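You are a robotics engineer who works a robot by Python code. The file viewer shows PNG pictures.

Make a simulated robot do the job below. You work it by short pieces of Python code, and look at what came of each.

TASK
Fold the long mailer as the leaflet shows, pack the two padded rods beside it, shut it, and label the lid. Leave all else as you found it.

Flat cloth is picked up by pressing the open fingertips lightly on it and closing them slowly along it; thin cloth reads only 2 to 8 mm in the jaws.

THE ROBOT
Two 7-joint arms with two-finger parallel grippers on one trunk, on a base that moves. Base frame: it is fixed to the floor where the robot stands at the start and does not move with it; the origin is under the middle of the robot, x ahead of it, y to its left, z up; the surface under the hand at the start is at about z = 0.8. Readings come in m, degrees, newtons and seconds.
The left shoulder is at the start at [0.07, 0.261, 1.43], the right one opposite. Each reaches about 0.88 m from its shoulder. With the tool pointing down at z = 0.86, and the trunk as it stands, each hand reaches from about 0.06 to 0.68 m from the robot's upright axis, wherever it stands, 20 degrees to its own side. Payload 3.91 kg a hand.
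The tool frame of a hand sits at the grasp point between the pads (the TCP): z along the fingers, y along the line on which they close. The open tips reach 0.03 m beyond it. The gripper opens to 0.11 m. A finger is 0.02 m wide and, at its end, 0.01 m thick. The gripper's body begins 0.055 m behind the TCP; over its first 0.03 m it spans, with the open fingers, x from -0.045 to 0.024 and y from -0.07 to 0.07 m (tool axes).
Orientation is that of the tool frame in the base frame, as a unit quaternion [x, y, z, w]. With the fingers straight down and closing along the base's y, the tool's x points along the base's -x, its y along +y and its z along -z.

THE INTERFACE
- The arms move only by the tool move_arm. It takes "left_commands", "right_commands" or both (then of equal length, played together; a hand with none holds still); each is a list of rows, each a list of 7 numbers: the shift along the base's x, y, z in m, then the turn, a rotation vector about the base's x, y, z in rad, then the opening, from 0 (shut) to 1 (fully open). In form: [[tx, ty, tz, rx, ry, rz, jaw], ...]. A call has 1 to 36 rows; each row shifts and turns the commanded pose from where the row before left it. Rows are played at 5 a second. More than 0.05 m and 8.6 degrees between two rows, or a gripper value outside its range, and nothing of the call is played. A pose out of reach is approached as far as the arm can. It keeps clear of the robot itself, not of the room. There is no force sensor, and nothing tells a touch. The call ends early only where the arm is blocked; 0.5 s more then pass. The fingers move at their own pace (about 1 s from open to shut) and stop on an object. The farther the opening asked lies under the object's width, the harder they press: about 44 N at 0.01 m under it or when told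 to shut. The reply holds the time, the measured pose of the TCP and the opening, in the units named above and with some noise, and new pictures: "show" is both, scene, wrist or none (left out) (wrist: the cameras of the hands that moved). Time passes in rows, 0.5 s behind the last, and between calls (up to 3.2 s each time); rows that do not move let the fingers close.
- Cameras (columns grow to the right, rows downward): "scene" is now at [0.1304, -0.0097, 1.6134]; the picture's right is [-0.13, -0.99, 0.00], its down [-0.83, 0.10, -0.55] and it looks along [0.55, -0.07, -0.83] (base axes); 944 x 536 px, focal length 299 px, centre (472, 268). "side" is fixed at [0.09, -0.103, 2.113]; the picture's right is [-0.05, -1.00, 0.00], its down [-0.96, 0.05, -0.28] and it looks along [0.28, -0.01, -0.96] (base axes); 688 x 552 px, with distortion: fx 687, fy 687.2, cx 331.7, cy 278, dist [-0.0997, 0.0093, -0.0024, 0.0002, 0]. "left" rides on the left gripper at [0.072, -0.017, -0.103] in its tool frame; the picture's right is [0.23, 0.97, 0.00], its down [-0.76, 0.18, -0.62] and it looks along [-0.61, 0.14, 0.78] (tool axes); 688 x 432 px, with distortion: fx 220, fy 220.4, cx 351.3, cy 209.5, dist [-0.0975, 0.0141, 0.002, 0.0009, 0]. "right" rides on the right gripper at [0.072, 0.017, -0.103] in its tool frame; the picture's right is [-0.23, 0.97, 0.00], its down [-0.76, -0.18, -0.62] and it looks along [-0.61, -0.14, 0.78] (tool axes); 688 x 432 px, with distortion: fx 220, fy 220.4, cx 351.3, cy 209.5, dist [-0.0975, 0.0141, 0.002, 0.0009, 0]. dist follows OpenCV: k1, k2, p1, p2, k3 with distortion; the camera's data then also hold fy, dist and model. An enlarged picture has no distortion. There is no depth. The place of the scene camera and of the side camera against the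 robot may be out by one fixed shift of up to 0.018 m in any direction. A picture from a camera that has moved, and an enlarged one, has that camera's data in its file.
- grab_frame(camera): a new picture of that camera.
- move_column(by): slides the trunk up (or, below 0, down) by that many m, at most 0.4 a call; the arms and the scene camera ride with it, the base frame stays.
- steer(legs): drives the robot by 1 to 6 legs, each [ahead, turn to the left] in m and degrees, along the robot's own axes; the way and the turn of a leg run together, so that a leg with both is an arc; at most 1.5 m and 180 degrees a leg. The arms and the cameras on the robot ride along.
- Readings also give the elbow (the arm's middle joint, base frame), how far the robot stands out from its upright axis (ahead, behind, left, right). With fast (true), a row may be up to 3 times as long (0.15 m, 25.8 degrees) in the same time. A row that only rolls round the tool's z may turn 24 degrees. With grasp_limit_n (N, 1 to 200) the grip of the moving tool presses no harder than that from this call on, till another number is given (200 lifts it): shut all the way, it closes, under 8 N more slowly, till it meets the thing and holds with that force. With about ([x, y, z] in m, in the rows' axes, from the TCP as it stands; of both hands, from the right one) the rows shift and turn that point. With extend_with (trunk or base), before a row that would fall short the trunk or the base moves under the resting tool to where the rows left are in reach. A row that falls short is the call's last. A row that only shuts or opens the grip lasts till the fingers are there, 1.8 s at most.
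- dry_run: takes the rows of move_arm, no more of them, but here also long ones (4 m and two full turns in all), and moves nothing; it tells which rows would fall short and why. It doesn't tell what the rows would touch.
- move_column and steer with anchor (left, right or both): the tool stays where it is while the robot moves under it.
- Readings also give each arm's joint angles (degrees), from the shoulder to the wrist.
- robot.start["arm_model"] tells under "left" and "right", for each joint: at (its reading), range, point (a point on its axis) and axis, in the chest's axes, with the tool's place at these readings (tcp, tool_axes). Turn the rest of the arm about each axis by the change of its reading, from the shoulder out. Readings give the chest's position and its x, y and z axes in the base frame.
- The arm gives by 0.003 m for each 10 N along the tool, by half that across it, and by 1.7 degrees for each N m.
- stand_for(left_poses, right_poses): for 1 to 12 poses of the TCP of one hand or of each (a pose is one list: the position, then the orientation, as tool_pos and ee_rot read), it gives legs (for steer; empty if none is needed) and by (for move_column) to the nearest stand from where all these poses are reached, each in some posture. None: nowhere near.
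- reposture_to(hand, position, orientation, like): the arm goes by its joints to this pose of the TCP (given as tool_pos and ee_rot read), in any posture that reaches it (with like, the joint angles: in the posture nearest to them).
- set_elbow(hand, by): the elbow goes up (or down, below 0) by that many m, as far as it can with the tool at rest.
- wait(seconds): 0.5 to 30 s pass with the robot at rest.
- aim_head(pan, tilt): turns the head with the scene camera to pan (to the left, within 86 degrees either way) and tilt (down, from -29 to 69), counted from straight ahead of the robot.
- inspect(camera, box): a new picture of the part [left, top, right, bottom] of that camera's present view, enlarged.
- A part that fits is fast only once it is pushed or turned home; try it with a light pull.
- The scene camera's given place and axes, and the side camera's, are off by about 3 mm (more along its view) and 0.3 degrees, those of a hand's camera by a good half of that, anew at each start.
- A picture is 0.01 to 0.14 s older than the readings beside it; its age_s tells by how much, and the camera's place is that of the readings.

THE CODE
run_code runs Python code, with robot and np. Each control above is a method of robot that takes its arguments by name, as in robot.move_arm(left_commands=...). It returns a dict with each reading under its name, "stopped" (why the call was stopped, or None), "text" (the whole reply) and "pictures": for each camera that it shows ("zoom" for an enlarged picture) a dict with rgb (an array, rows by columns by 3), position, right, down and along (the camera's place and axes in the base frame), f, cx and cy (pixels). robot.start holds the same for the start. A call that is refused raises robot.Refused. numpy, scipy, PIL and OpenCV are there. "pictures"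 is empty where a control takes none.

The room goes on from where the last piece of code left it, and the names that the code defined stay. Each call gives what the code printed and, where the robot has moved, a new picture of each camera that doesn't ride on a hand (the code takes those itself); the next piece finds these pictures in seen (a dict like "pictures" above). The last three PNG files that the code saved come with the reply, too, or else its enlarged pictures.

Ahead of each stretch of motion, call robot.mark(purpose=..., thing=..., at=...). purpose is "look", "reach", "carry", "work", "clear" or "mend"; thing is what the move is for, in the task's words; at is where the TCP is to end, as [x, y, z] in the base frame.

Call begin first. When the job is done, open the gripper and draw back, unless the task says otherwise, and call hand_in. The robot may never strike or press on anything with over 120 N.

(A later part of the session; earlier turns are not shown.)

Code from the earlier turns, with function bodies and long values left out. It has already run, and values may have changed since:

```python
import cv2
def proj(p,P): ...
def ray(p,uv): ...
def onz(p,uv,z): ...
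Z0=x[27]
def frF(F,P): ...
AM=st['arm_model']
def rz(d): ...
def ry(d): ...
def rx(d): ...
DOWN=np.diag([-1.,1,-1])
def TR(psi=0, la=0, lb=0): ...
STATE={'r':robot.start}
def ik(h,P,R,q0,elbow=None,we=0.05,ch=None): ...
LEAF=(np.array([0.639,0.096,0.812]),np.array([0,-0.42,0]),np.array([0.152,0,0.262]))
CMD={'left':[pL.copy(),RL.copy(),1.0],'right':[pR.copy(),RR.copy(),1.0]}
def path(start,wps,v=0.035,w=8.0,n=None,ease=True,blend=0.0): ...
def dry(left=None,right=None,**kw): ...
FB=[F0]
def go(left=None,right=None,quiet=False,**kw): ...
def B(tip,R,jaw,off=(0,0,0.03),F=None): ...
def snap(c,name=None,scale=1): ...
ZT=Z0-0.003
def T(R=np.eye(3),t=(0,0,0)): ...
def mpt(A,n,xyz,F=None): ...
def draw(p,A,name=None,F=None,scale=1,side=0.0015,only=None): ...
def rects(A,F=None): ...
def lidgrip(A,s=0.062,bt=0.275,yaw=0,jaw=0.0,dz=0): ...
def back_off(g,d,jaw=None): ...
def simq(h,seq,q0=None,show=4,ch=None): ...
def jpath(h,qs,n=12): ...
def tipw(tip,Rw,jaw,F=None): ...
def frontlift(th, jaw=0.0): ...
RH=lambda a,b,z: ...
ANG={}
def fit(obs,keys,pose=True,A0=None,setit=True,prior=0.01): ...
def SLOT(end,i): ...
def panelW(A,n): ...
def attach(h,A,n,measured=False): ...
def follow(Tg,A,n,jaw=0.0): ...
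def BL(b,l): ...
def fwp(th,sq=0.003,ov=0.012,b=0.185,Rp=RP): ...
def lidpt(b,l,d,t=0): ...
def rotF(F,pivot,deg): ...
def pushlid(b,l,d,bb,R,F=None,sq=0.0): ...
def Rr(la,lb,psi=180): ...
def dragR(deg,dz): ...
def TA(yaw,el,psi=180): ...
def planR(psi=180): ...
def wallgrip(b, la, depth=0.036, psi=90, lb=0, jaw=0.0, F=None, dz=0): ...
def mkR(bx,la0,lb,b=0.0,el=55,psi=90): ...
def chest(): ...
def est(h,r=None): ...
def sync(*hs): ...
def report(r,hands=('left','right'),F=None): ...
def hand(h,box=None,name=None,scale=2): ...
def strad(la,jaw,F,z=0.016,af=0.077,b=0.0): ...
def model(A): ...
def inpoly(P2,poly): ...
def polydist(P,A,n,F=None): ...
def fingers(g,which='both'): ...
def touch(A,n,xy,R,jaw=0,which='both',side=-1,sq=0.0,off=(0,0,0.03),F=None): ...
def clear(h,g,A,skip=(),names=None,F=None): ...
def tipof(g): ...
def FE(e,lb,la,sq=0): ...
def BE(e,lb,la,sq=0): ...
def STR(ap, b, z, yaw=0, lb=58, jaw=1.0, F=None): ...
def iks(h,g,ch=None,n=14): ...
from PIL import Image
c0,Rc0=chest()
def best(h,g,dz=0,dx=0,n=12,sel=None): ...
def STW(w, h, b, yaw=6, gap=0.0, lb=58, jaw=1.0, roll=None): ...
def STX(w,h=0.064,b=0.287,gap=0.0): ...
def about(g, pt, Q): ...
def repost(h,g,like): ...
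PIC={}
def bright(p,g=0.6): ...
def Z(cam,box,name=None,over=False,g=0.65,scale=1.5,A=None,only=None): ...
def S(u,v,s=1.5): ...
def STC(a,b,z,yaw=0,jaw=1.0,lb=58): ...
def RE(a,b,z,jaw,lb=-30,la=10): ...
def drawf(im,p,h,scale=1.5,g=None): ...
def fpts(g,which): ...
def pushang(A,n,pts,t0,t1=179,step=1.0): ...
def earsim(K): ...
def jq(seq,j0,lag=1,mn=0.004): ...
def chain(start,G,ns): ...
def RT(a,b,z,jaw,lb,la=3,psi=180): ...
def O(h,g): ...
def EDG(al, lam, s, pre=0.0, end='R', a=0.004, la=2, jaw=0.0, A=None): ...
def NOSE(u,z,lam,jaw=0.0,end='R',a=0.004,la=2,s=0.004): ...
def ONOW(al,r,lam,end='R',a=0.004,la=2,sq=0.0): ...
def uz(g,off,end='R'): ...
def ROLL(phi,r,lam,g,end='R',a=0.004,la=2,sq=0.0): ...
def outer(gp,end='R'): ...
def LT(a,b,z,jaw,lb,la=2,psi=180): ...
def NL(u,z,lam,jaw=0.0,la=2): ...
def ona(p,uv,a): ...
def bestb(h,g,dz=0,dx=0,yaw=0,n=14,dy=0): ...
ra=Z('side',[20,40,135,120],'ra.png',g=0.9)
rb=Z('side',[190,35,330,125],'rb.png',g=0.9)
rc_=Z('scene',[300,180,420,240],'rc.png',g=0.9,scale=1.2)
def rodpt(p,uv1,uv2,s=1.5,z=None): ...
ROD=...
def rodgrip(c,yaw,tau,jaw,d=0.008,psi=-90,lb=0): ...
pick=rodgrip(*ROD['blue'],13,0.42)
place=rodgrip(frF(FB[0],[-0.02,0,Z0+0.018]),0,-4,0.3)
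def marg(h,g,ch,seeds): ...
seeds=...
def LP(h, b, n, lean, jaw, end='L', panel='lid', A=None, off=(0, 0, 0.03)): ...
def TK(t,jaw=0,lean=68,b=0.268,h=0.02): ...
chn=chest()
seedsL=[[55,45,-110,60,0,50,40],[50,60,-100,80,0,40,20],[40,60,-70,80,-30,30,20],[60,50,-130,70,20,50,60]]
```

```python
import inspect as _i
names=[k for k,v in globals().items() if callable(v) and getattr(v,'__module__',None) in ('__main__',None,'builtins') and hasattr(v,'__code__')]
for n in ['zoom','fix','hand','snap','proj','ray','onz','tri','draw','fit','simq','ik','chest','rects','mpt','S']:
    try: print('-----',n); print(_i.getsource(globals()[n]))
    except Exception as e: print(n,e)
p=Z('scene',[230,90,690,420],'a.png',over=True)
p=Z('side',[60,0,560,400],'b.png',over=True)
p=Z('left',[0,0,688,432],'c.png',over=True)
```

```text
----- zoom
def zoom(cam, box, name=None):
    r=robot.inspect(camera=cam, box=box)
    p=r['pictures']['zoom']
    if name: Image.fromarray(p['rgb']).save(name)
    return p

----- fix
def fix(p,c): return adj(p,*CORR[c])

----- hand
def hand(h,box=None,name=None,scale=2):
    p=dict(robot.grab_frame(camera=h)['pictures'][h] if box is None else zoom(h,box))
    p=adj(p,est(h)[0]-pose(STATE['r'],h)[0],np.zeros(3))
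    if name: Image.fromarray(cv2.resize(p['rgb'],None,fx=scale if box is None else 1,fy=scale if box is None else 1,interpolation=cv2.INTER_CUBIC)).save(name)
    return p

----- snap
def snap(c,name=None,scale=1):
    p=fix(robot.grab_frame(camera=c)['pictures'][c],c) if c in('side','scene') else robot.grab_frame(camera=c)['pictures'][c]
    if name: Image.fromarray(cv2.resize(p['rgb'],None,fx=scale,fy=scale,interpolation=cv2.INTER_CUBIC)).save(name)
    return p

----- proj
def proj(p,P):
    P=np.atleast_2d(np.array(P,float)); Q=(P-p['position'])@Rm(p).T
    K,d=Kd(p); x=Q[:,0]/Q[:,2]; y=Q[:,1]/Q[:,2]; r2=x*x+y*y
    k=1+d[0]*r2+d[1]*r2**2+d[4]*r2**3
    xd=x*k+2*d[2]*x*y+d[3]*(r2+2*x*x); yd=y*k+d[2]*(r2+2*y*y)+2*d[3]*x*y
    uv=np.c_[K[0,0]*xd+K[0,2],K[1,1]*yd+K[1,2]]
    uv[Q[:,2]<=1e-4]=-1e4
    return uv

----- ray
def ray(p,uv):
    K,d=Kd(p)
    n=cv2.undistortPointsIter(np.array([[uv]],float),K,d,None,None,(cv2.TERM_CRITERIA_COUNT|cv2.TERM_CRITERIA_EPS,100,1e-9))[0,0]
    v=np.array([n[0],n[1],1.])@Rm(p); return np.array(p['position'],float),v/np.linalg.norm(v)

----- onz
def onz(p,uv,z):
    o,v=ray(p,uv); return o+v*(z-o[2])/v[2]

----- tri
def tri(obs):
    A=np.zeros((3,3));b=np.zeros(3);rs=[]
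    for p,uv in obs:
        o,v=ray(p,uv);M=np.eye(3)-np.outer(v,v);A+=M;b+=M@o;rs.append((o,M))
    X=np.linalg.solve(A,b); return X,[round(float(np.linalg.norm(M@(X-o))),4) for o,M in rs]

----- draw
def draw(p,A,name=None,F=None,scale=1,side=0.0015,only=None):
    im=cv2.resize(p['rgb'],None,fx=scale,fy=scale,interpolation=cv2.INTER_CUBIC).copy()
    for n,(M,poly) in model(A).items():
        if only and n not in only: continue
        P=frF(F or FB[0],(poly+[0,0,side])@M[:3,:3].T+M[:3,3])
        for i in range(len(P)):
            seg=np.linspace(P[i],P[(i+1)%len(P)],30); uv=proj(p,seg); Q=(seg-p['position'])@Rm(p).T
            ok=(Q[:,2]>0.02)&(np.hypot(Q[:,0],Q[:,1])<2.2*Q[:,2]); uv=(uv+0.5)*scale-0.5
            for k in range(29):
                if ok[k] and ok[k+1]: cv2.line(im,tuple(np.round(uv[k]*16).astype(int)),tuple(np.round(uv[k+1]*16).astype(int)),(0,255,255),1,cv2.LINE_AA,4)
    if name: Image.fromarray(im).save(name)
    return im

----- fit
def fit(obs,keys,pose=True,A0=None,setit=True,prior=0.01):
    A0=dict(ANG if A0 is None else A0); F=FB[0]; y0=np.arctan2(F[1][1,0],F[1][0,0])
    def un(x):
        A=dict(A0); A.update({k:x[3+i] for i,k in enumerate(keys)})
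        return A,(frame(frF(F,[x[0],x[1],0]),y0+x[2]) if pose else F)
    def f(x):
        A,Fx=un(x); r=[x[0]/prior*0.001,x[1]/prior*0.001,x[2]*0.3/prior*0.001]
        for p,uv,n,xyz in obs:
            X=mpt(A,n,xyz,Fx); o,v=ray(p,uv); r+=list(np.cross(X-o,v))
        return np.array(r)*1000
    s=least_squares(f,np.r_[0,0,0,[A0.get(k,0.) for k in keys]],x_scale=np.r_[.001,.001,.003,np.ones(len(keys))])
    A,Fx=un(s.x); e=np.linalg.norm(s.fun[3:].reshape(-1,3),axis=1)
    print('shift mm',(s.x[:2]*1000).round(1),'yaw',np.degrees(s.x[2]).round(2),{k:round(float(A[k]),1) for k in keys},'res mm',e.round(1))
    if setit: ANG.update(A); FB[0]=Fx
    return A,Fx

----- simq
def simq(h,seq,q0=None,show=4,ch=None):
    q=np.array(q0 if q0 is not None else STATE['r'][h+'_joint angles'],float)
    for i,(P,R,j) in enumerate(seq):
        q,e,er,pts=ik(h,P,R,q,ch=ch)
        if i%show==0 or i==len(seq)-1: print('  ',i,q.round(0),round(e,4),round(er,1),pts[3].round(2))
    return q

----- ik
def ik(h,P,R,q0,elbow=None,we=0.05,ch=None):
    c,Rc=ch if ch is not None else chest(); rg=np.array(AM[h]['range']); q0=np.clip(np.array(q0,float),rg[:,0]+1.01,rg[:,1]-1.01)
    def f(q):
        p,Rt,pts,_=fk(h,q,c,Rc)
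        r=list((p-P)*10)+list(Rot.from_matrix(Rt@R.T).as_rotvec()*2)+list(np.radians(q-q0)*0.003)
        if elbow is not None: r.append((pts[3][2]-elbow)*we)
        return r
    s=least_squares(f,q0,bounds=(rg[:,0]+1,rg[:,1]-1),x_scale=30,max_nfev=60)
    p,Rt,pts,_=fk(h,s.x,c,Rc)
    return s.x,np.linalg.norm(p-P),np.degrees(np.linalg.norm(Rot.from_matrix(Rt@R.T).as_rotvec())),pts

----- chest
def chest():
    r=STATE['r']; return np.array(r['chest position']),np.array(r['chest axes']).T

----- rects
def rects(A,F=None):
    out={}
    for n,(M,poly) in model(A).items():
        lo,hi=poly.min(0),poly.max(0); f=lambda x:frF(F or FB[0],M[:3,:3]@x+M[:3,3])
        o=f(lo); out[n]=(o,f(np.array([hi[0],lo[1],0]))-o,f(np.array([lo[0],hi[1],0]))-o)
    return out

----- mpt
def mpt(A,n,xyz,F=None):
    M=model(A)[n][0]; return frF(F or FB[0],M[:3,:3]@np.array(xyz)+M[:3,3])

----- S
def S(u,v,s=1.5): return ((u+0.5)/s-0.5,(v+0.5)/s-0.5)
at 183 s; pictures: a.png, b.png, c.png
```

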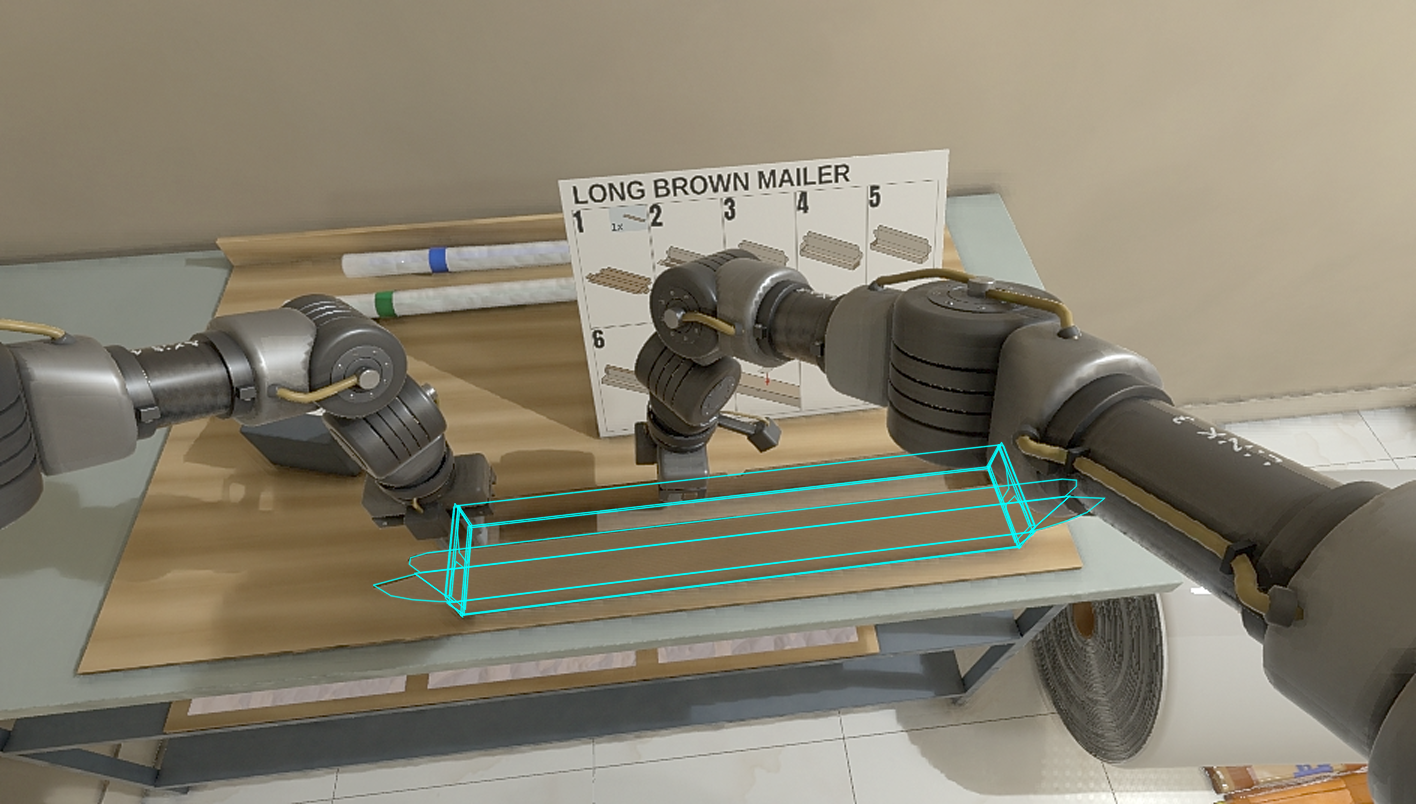

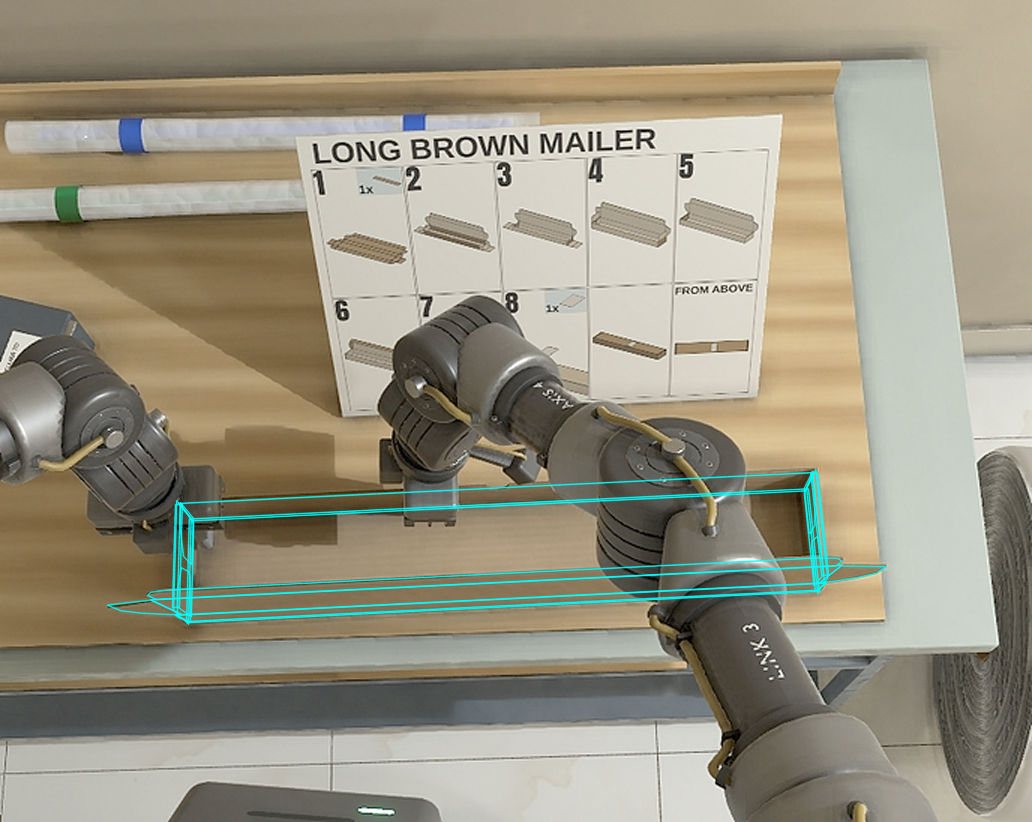

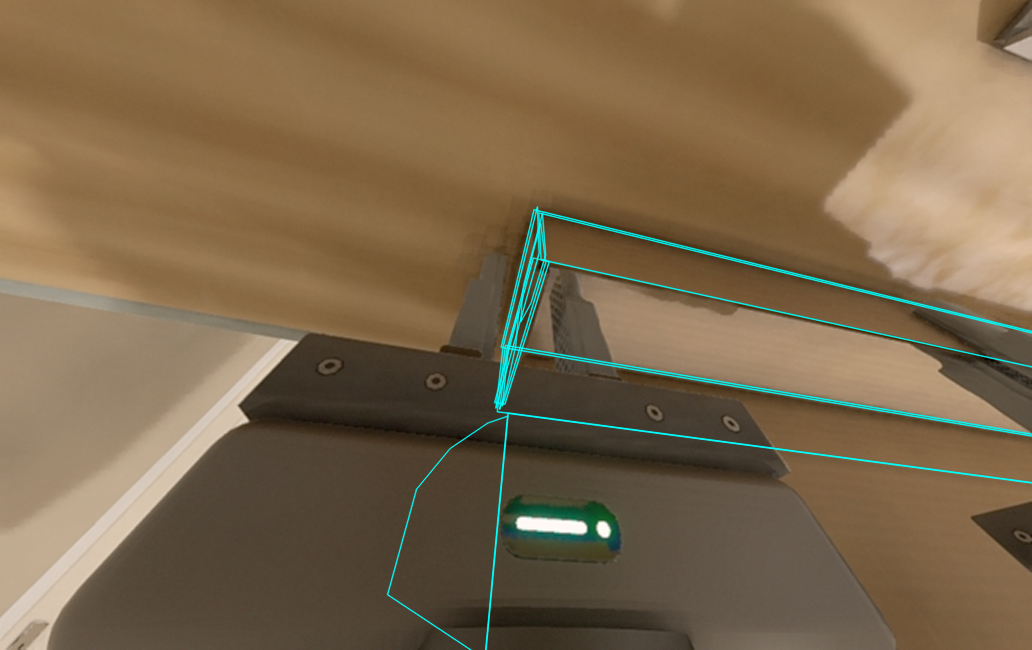

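```python
p=Z('right',[0,0,688,432],'a.png',over=True)
q=hand('right'); print(proj(q,frF(FB[0],[[0,0.3,Z0],[0.05,0.3,Z0+0.05],[-0.05,0.3,Z0+0.05]])))
q=snap('scene'); print(proj(q,frF(FB[0],[[0,0.3,Z0],[0.05,0.3,Z0+0.05],[-0.05,0.3,Z0+0.05]])))
p=Z('scene',[340,280,420,340],'b.png')
p=Z('left',[300,110,440,270],'c.png')
```

```text
[[420.5992 281.417 ]
 [391.8532 321.1163]
 [467.347  310.8151]]
[[362.7749 322.9782]
 [358.3779 297.7951]
 [355.0644 333.6315]]
at 183 s; pictures: a.png, b.png, c.png
```

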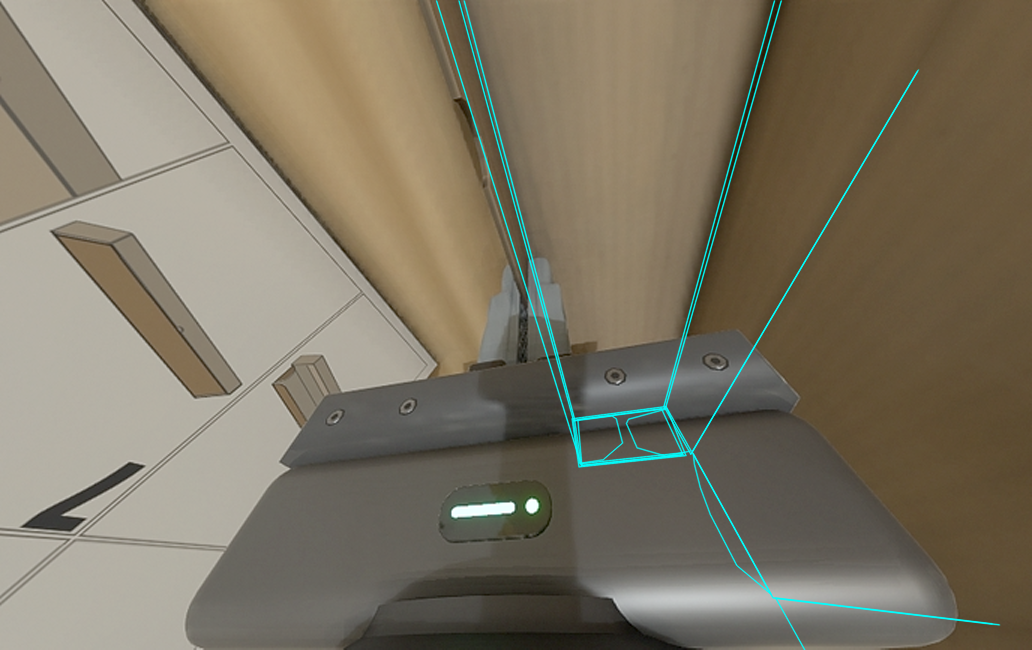

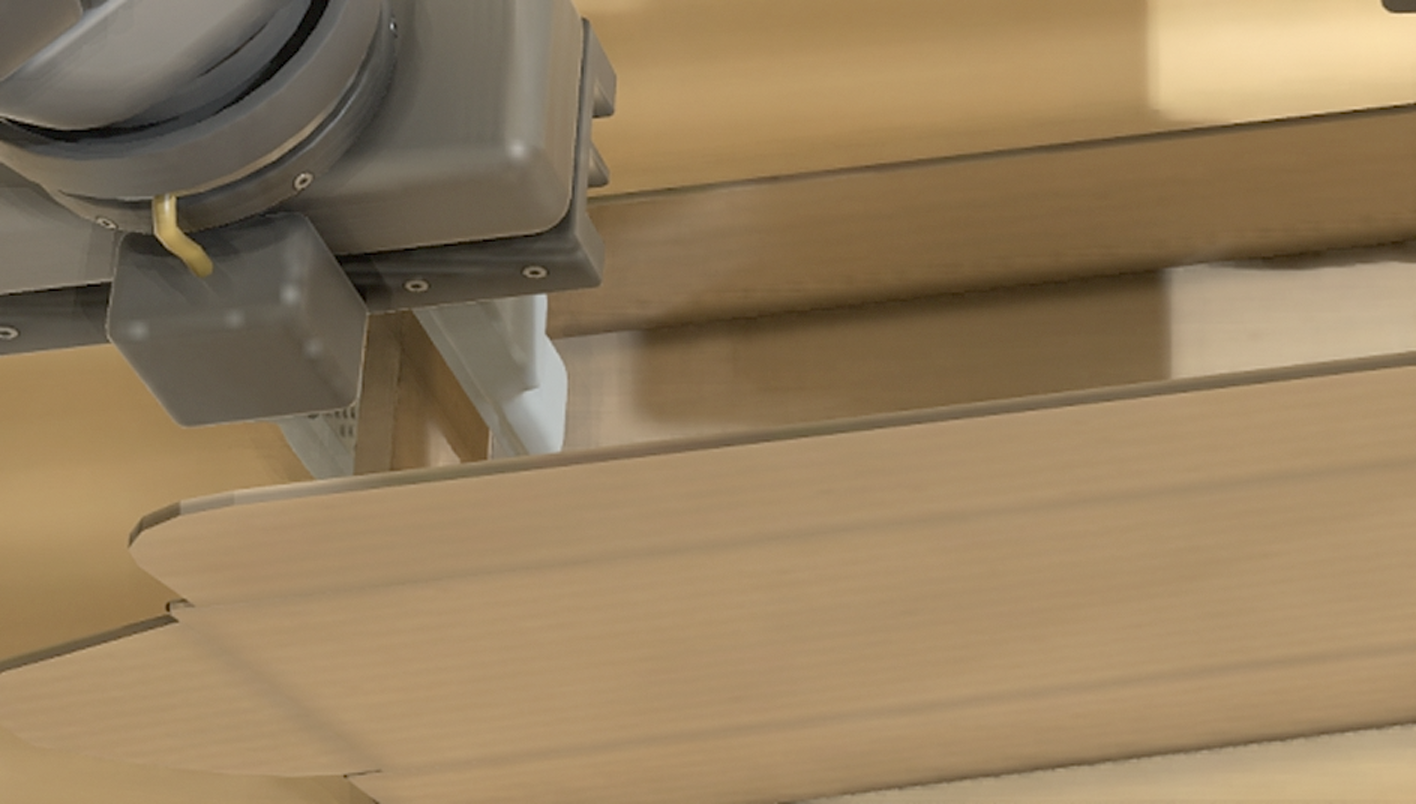

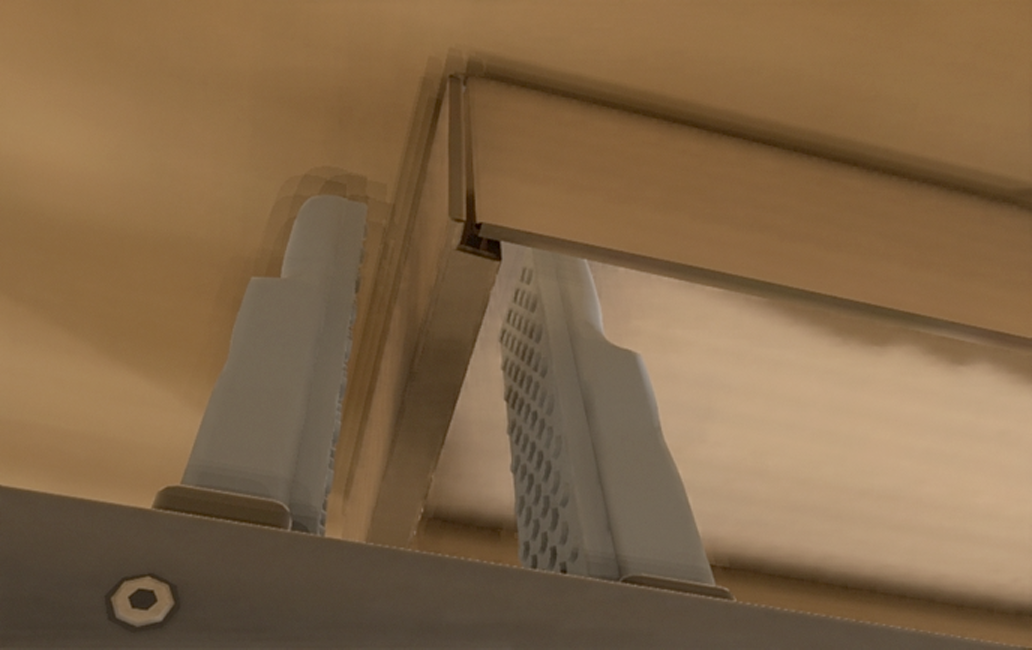

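```python
def TK(t,jaw=0,lean=68,b=0.268,h=0.02,lid=None):
    return LP(h,b,0,lean,jaw,'L','tuck',dict(ANG,tuck=t,lid=ANG['lid'] if lid is None else lid))
for lean in (60,68,76):
    print('lean',lean)
    q=None
    for t in (0,20,40,60,75,90):
        ld=0.8+t/90*7; g=TK(t,0.03,lean,lid=ld); A=dict(ANG,tuck=t,lid=ld)
        if q is None:
            s=best('left',g,dz=chest()[0][2]-c0[2]); print(s); q=np.array(s[0][1],float)
        q,e,er,pts=ik('left',g[0],g[1],q,elbow=1.22)
        rg=np.array(AM['left']['range'])
        print(t,q.round(0),round(e,4),round(er,1),pts[3].round(2),'m',np.minimum(q-rg[:,0],rg[:,1]-q).min().round(0),clear('left',g,A,skip=('tuck',)))
print(AM['left']['range'],AM['right']['range'])
```

```text
lean 60
[(38, [32, 60, -58, 106, -41, 20, 26], [0.19, 0.58, 1.22]), (38, [27, 59, -50, 105, -46, 19, 24], [0.19, 0.57, 1.2])]
0 [ 32.  61. -59. 106. -40.  21.  26.] 0.0 0.0 [0.19 0.58 1.22] m 38.0 f+/lid 10 f-/lid 10 f+/sfL 23 f-/sfL 23
20 [ 43.  55. -64.  94. -54.  31.  40.] 0.0 0.0 [0.24 0.55 1.22] m 30.0 f-/lid 10 f+/lid 10 f+/sfL 22 f-/sfL 23
40 [ 52.  46. -72.  77. -67.  44.  45.] 0.0 0.0 [0.3  0.51 1.22] m 17.0 f-/lid 10 f+/lid 10 f+/sfL 22 f-/sfL 22
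60 [ 63.  35. -98.  55. -73.  69.  46.] 0.0 0.0 [0.36 0.45 1.23] m 11.0 f-/lid 10 f+/lid 10 f+/sfL 22 f-/sfL 22
75 [  67.   26. -123.   44.  -58.   94.   62.] 0.0 0.0 [0.38 0.4  1.23] m 21.0 f-/lid 10 f+/lid 10 f+/sfL 21 f-/sfL 22
90 [  62.   21. -129.   33.  -43.  110.   85.] 0.0 0.0 [0.38 0.37 1.2 ] m 5.0 f+/lid 10 f-/lid 10 body/disp 20 f+/sfL 21
lean 68
[(44, [31, 60, -62, 100, -35, 31, 23], [0.19, 0.57, 1.21]), (43, [42, 62, -78, 101, -24, 32, 27], [0.21, 0.58, 1.24])]
0 [ 33.  60. -65. 100. -33.  32.  24.] 0.0 0.0 [0.2  0.57 1.22] m 44.0 f+/lid 9 f-/lid 9 f+/sfL 20 f-/sfL 20
20 [ 42.  56. -69.  91. -44.  40.  39.] 0.0 0.0 [0.23 0.56 1.22] m 40.0 f+/lid 9 f-/lid 9 f+/sfL 20 f-/sfL 20
40 [ 49.  49. -76.  79. -54.  51.  50.] 0.0 0.0 [0.28 0.53 1.22] m 30.0 f-/lid 9 f+/lid 9 f+/sfL 20 f-/sfL 20
60 [ 57.  41. -89.  62. -61.  67.  58.] 0.0 0.0 [0.32 0.48 1.22] m 23.0 f+/lid 9 f-/lid 9 f+/sfL 19 f-/sfL 19
75 [  61.   34. -105.   51.  -58.   83.   68.] 0.0 0.0 [0.35 0.45 1.22] m 26.0 f-/lid 9 f+/lid 9 f+/sfL 19 f-/sfL 19
90 [  60.   28. -115.   42.  -50.   98.   84.] 0.0 0.0 [0.36 0.41 1.2 ] m 17.0 f+/lid 9 f-/lid 9 f+/sfL 18 f-/sfL 19
lean 76
[(49, [34, 59, -70, 95, -27, 42, 23], [0.2, 0.57, 1.21]), (49, [42, 60, -83, 95, -17, 43, 27], [0.21, 0.57, 1.23])]
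0 [ 36.  59. -73.  95. -25.  43.  24.] 0.0 0.0 [0.2  0.57 1.21] m 49.0 f+/lid 9 f-/lid 9 f+/sfL 17 f-/sfL 17
20 [ 42.  56. -76.  88. -32.  48.  42.] 0.0 0.0 [0.23 0.56 1.21] m 52.0 f-/lid 9 f+/lid 9 f+/sfL 17 f-/sfL 17
40 [ 47.  52. -80.  80. -38.  56.  58.] 0.0 0.0 [0.26 0.54 1.21] m 46.0 f-/lid 9 f+/lid 9 f+/sfL 17 f-/sfL 17
60 [ 51.  46. -86.  70. -42.  66.  73.] 0.0 0.0 [0.29 0.51 1.21] m 42.0 f+/lid 9 f-/lid 9 f+/sfL 16 f-/sfL 16
75 [ 52.  42. -91.  62. -43.  74.  84.] 0.0 0.0 [0.31 0.49 1.2 ] m 41.0 f+/lid 9 f-/lid 9 f+/sfL 16 f-/sfL 16
90 [ 53.  38. -95.  54. -45.  82.  96.] 0.0 0.0 [0.32 0.47 1.19] m 33.0 f+/lid 9 f-/lid 9 f+/sfL 15 f-/sfL 16
[[-66.0, 170.0], [-23.0, 147.0], [-147.0, 147.0], [2.0, 144.0], [-84.0, 84.0], [-115.0, 115.0], [-172.0, 172.0]] [[-66.0, 170.0], [-23.0, 147.0], [-147.0, 147.0], [2.0, 144.0], [-84.0, 84.0], [-115.0, 115.0], [-172.0, 172.0]]
at 183 s; pictures: none, as the robot has not moved
```

```python
p1=Z('scene',[310,300,400,360],'a.png',over=True,only=('lid','tuck','sfL','back'))
p2=Z('side',[90,250,200,330],'b.png',over=True,only=('lid','tuck','sfL','back'))
LN=76
gT=O('left',TK(0,0.03/0.11,LN))
W1=O('left',B([0.025,0.3035,Z0+0.068],TR(180,2,0),0.026/0.11))
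W2=B([0.002,0.335,Z0+0.15],TR(228,-2,38),0.04/0.11)
W3=back_off(gT,0.05,0.04/0.11)
seq=path(CMD['left'],[W1,W2,W3],v=0.035,w=8,blend=0.5)
seq2=path(W3,[(gT[0],gT[1],0.04/0.11)],n=4)
for g in (seq+seq2)[::1]: print(tipof(g),round(g[2]*0.11,3),clear('left',g,ANG))
simq('left',seq+seq2); dry(left=seq+seq2)
```

```text
[0.025 0.303 0.031] 0.026 f-/owL 7 f-/stL 7 f+/iwL 10 f+/stL 10
[0.024 0.303 0.058] 0.026 f-/stL 9 f-/owL 9 f+/stL 12 f+/iwL 12
[0.021 0.305 0.075] 0.027 f-/stL 23 f-/owL 23 f+/stL 24 f+/iwL 24
[0.018 0.309 0.085] 0.029 f+/stL 33 f+/iwL 33 f-/stL 33 f-/owL 33
[0.015 0.313 0.094] 0.031 f-/stL 43 f-/owL 43 f+/iwL 43 f+/stL 43
[0.012 0.317 0.105] 0.032 f-/stL 53 f-/owL 53 f+/stL 54 f+/owL 54
[0.009 0.321 0.115] 0.034 f-/sfL 53 f-/stL 62 f-/owL 62 f+/stL 65
[0.007 0.325 0.125] 0.036 f-/sfL 49 f-/lid 65 f-/stL 72 f-/owL 72
[0.004 0.329 0.136] 0.038 f-/sfL 46 f-/lid 64 f-/tuck 74 f+/sfL 79
[0.002 0.333 0.146] 0.039 f-/sfL 44 f-/lid 63 f-/tuck 69 f+/sfL 82
[-0.006  0.333  0.153] 0.04 f-/sfL 35 f-/lid 54 f-/tuck 60 f+/sfL 77
[-0.018  0.329  0.158] 0.04 f-/sfL 25 f-/lid 43 f-/tuck 47 f+/sfL 69
[-0.03   0.326  0.163] 0.04 f-/sfL 19 f-/lid 33 f-/tuck 37 f+/tuck 61
[-0.042  0.323  0.168] 0.04 f-/sfL 12 f-/lid 28 f-/tuck 30 f+/tuck 52
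[-0.053  0.32   0.173] 0.04 f-/sfL 15 f-/tuck 25 f-/lid 28 f+/tuck 43
[-0.065  0.318  0.178] 0.04 f-/sfL 22 f-/tuck 24 f-/lid 27 f+/tuck 36
[-0.074  0.316  0.183] 0.04 f-/tuck 28 f-/sfL 31 f+/tuck 31 f-/lid 32
[-0.078  0.315  0.185] 0.04 f+/tuck 29 f-/tuck 30 f+/lid 34 f+/sfL 34
[-0.078  0.308  0.183] 0.04 f+/tuck 23 f-/tuck 25 f+/lid 29 f+/sfL 30
[-0.078  0.291  0.179] 0.04 f+/tuck 18 f-/tuck 19 f+/lid 24 f-/lid 25
[-0.077  0.275  0.175] 0.04 f+/tuck 18 f-/tuck 19 f+/lid 21 f-/lid 23
[-0.077  0.267  0.173] 0.04 f+/tuck 18 f-/tuck 19 f+/lid 20 f-/lid 22
   0 [  69.   27. -106.   76.  -63.  -10.  -41.] 0.0 0.0 [0.39 0.4  1.25]
   4 [ 71.  38. -97.  86. -63.  -1. -29.] 0.0 0.0 [0.37 0.47 1.28]
   8 [ 65.  52. -87.  91. -55.  11. -14.] 0.0 0.0 [0.3  0.54 1.28]
   12 [ 54.  60. -80.  92. -45.  30.   1.] 0.0 0.0 [0.25 0.57 1.26]
   16 [ 37.  63. -71.  92. -31.  47.  19.] 0.0 0.0 [0.2  0.58 1.24]
   20 [ 34.  60. -69.  94. -28.  43.  22.] 0.0 0.0 [0.2  0.57 1.21]
   21 [ 34.  59. -69.  95. -28.  42.  23.] 0.0 0.0 [0.2  0.57 1.21]
left n 22 max step 0.0272 7.5
every row is in reach
at 183 s; pictures: scene, side, a.png, b.png
```

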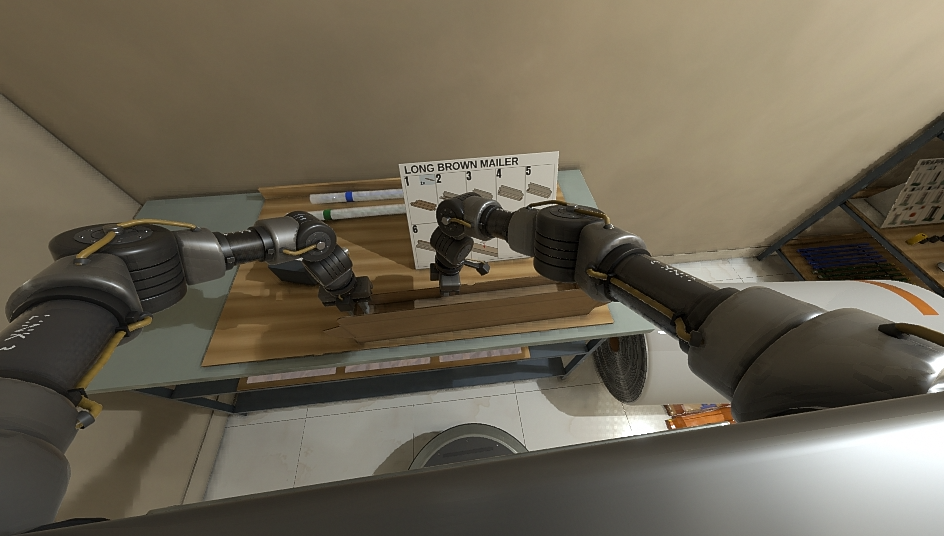

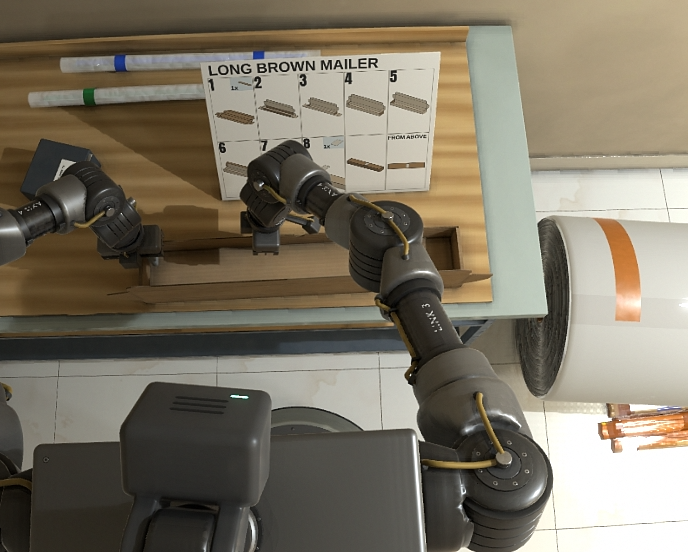

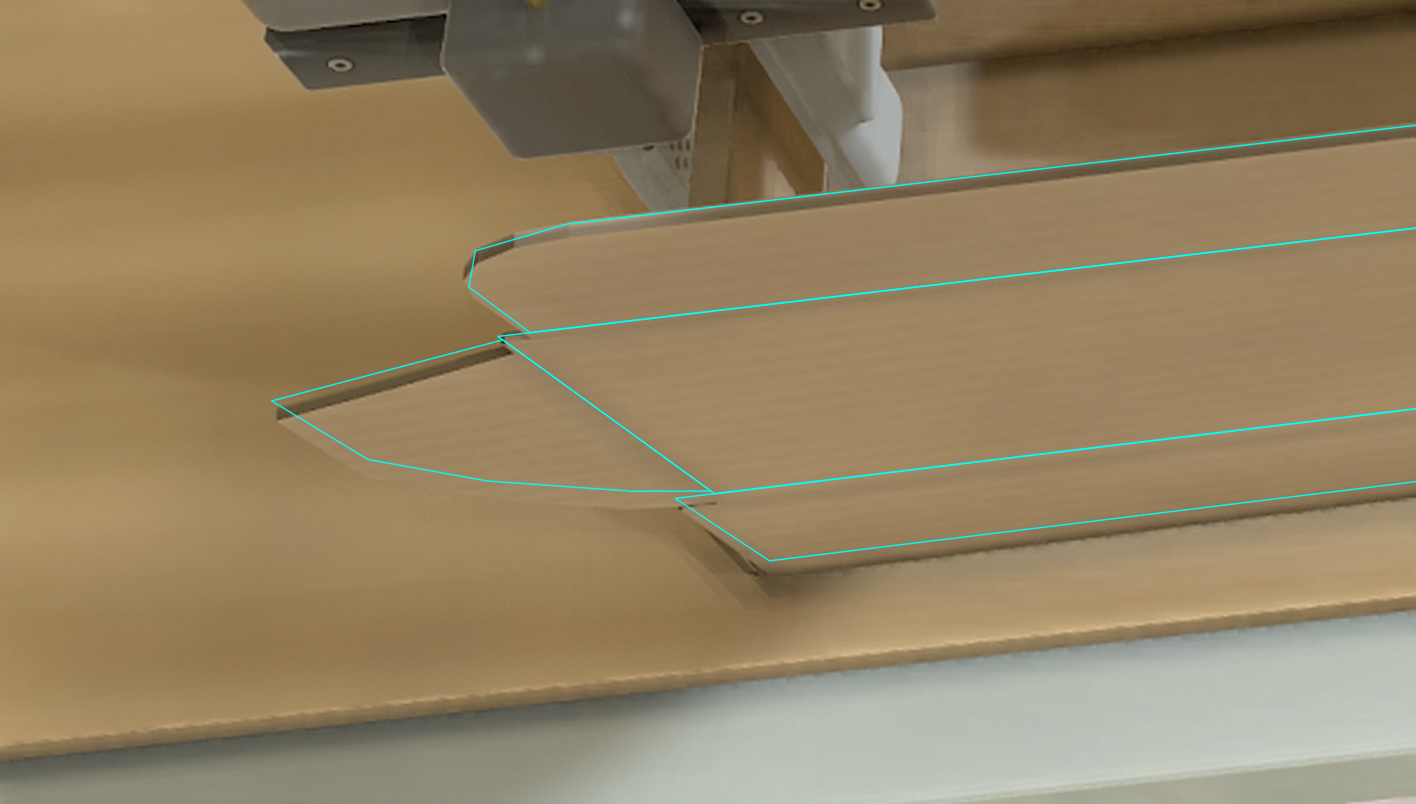

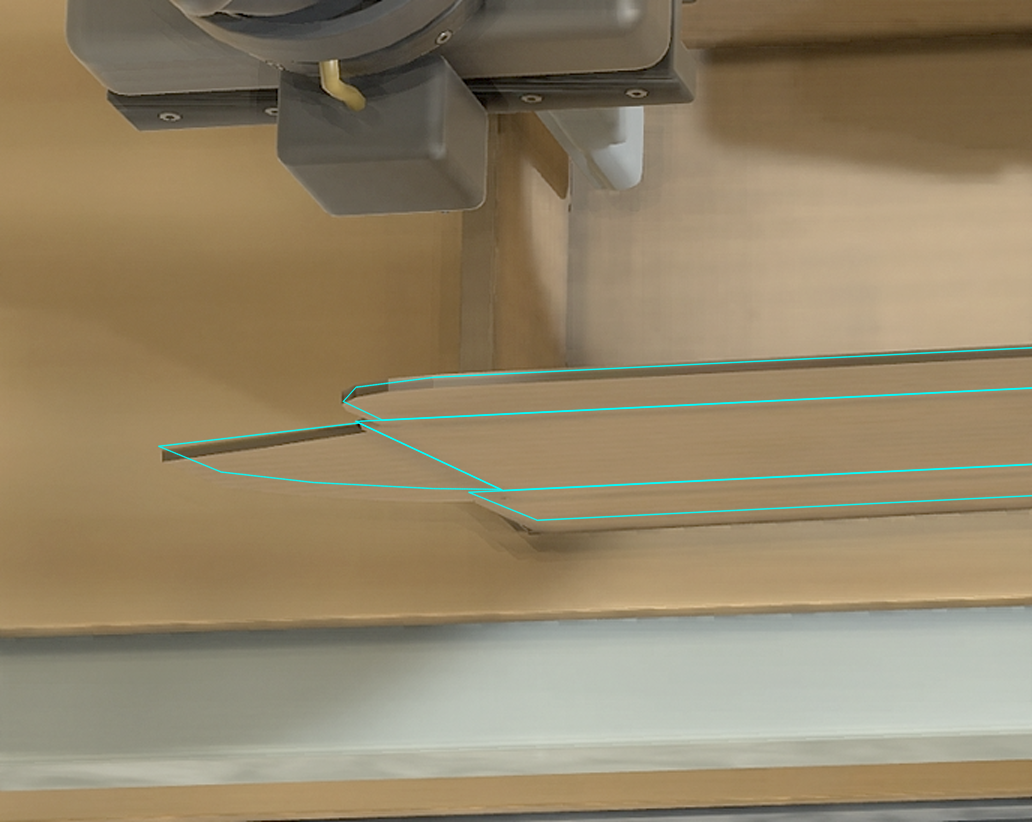

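```python
robot.mark(purpose='reach',thing="mailer's tuck flap",at=[float(x) for x in gT[0]])
W2=B([0.002,0.340,Z0+0.155],TR(228,-2,38),0.04/0.11)
full=path(CMD['left'],[W1,W2,W3,(gT[0],gT[1],0.04/0.11)],v=0.03,w=8,blend=0.5)
full=[(g[0],g[1],0.026/0.11 if i<3 else 0.04/0.11) for i,g in enumerate(full)]
for g in full[-8:]: print(tipof(g),round(g[2]*0.11,3),clear('left',g,ANG))
r=go(left=full)
p=Z('left',[0,0,688,432],'a.png',over=True)
p=Z('side',[90,215,200,335],'b.png',over=False)
```

```text
[-0.023  0.332  0.163] 0.04 f-/sfL 25 f-/lid 42 f-/tuck 46 f+/sfL 67
[-0.036  0.328  0.168] 0.04 f-/sfL 18 f-/lid 33 f-/tuck 37 f+/tuck 58
[-0.048  0.324  0.172] 0.04 f-/sfL 15 f-/tuck 29 f-/lid 31 f+/tuck 48
[-0.06   0.32   0.177] 0.04 f-/sfL 21 f-/tuck 25 f-/lid 29 f+/tuck 40
[-0.072  0.317  0.182] 0.04 f-/tuck 27 f-/sfL 29 f-/lid 31 f+/tuck 33
[-0.078  0.303  0.182] 0.04 f+/tuck 21 f-/tuck 22 f+/lid 27 f-/lid 28
[-0.077  0.279  0.176] 0.04 f+/tuck 18 f-/tuck 19 f+/lid 22 f-/lid 23
[-0.077  0.267  0.173] 0.04 f+/tuck 18 f-/tuck 19 f+/lid 20 f-/lid 22
left tip [-0.0753  0.2672  0.1736] give mm [1.5 0.4 0.6] rot [-0.  -0.2 -0. ] w 0.0402 q [35, 59, -71, 94, -26, 42, 23] elb [0.2  0.57 1.21]
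right tip [0.0534 0.0738 0.0169] give mm [-0.2  0.2  3.9] rot [-0.1  0.1 -0.2] w 0.0023 q [61, -7, -89, 39, -64, -16, 40] elb [ 0.4  -0.18  1.2 ]
t 186.8 chest [-0.0017, -0.0002, 1.3854] stopped None
at 187 s; pictures: scene, side, a.png, b.png
```

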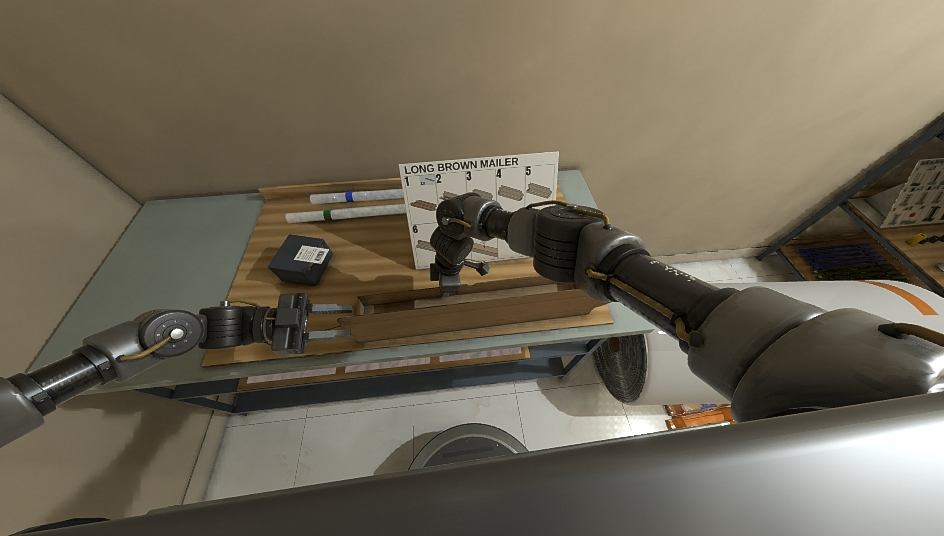

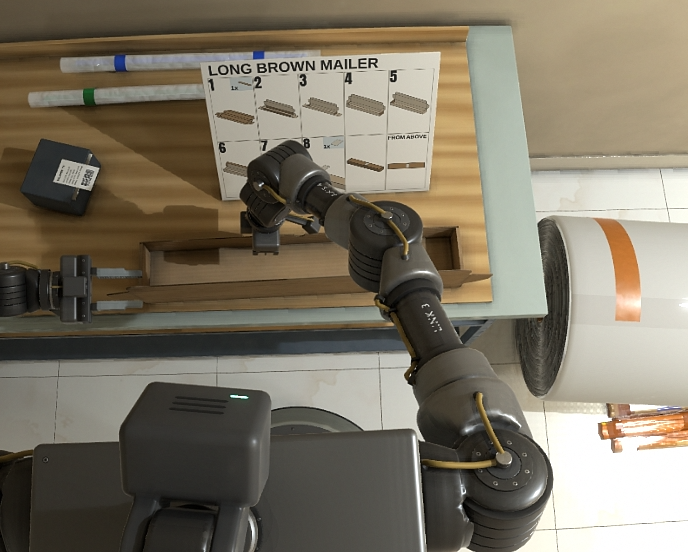

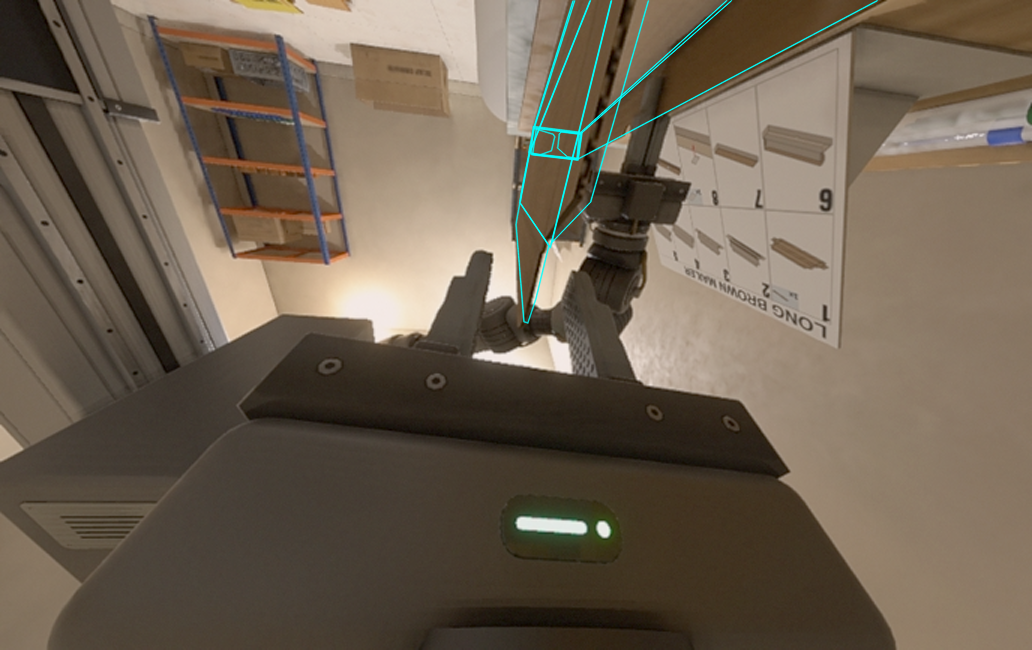

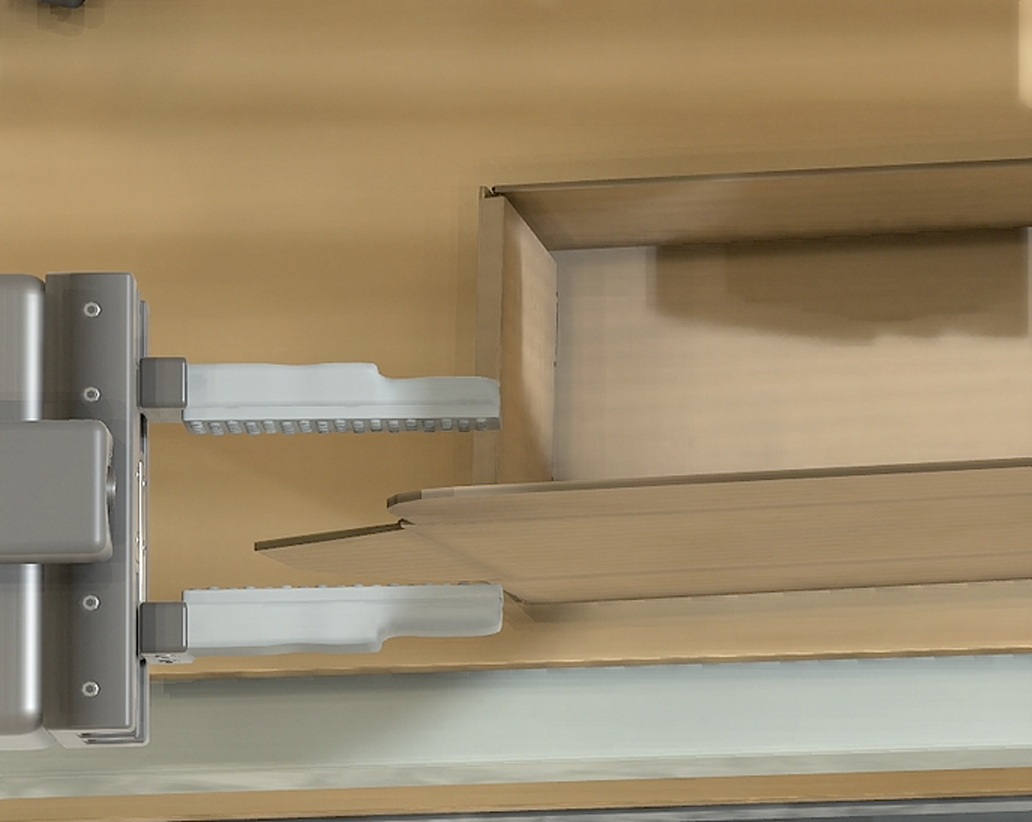

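```python
def TKp(t,ld,jaw=0): return O('left',TK(t,jaw,LN,lid=ld))
u=np.r_[0.4,np.arange(1,14)]; u=np.cumsum(np.minimum(1,np.minimum((np.arange(14)+0.9)/2.2,(14-np.arange(14)-0.1)/2.2))); u/=u[-1]
G=[TKp(0,0.8)]+[TKp(90*x,0.8+6.5*min(1,x*1.5)) for x in u]
dry(left=G)
robot.mark(purpose='work',thing="mailer's tuck flap",at=[float(x) for x in G[-1][0]])
r=go(left=G)
A=dict(ANG,tuck=90,lid=7.3)
p=Z('left',[0,0,688,432],'a.png',over=True,A=A)
p=Z('side',[90,215,200,335],'b.png',over=True,A=A)
p=Z('side',[400,200,510,320],'c.png',over=True,A=A)
```

```text
left n 15 max step 0.0052 8.0
every row is in reach
left tip [-0.0409  0.2661  0.1553] give mm [ 1.7 -0.7  1.1] rot [-0.1 -0.5  0.1] w 0.0014 q [54, 34, -96, 47, -63, 86, 77] elb [0.34 0.45 1.19]
right tip [0.0536 0.0738 0.0168] give mm [0.1 0.2 3.8] rot [-0.   0.1 -0.1] w 0.0023 q [61, -7, -89, 39, -64, -15, 40] elb [ 0.4  -0.18  1.21]
t 190.5 chest [-0.0005, -0.0012, 1.386] stopped None
at 191 s; pictures: scene, side, a.png, b.png, c.png
```

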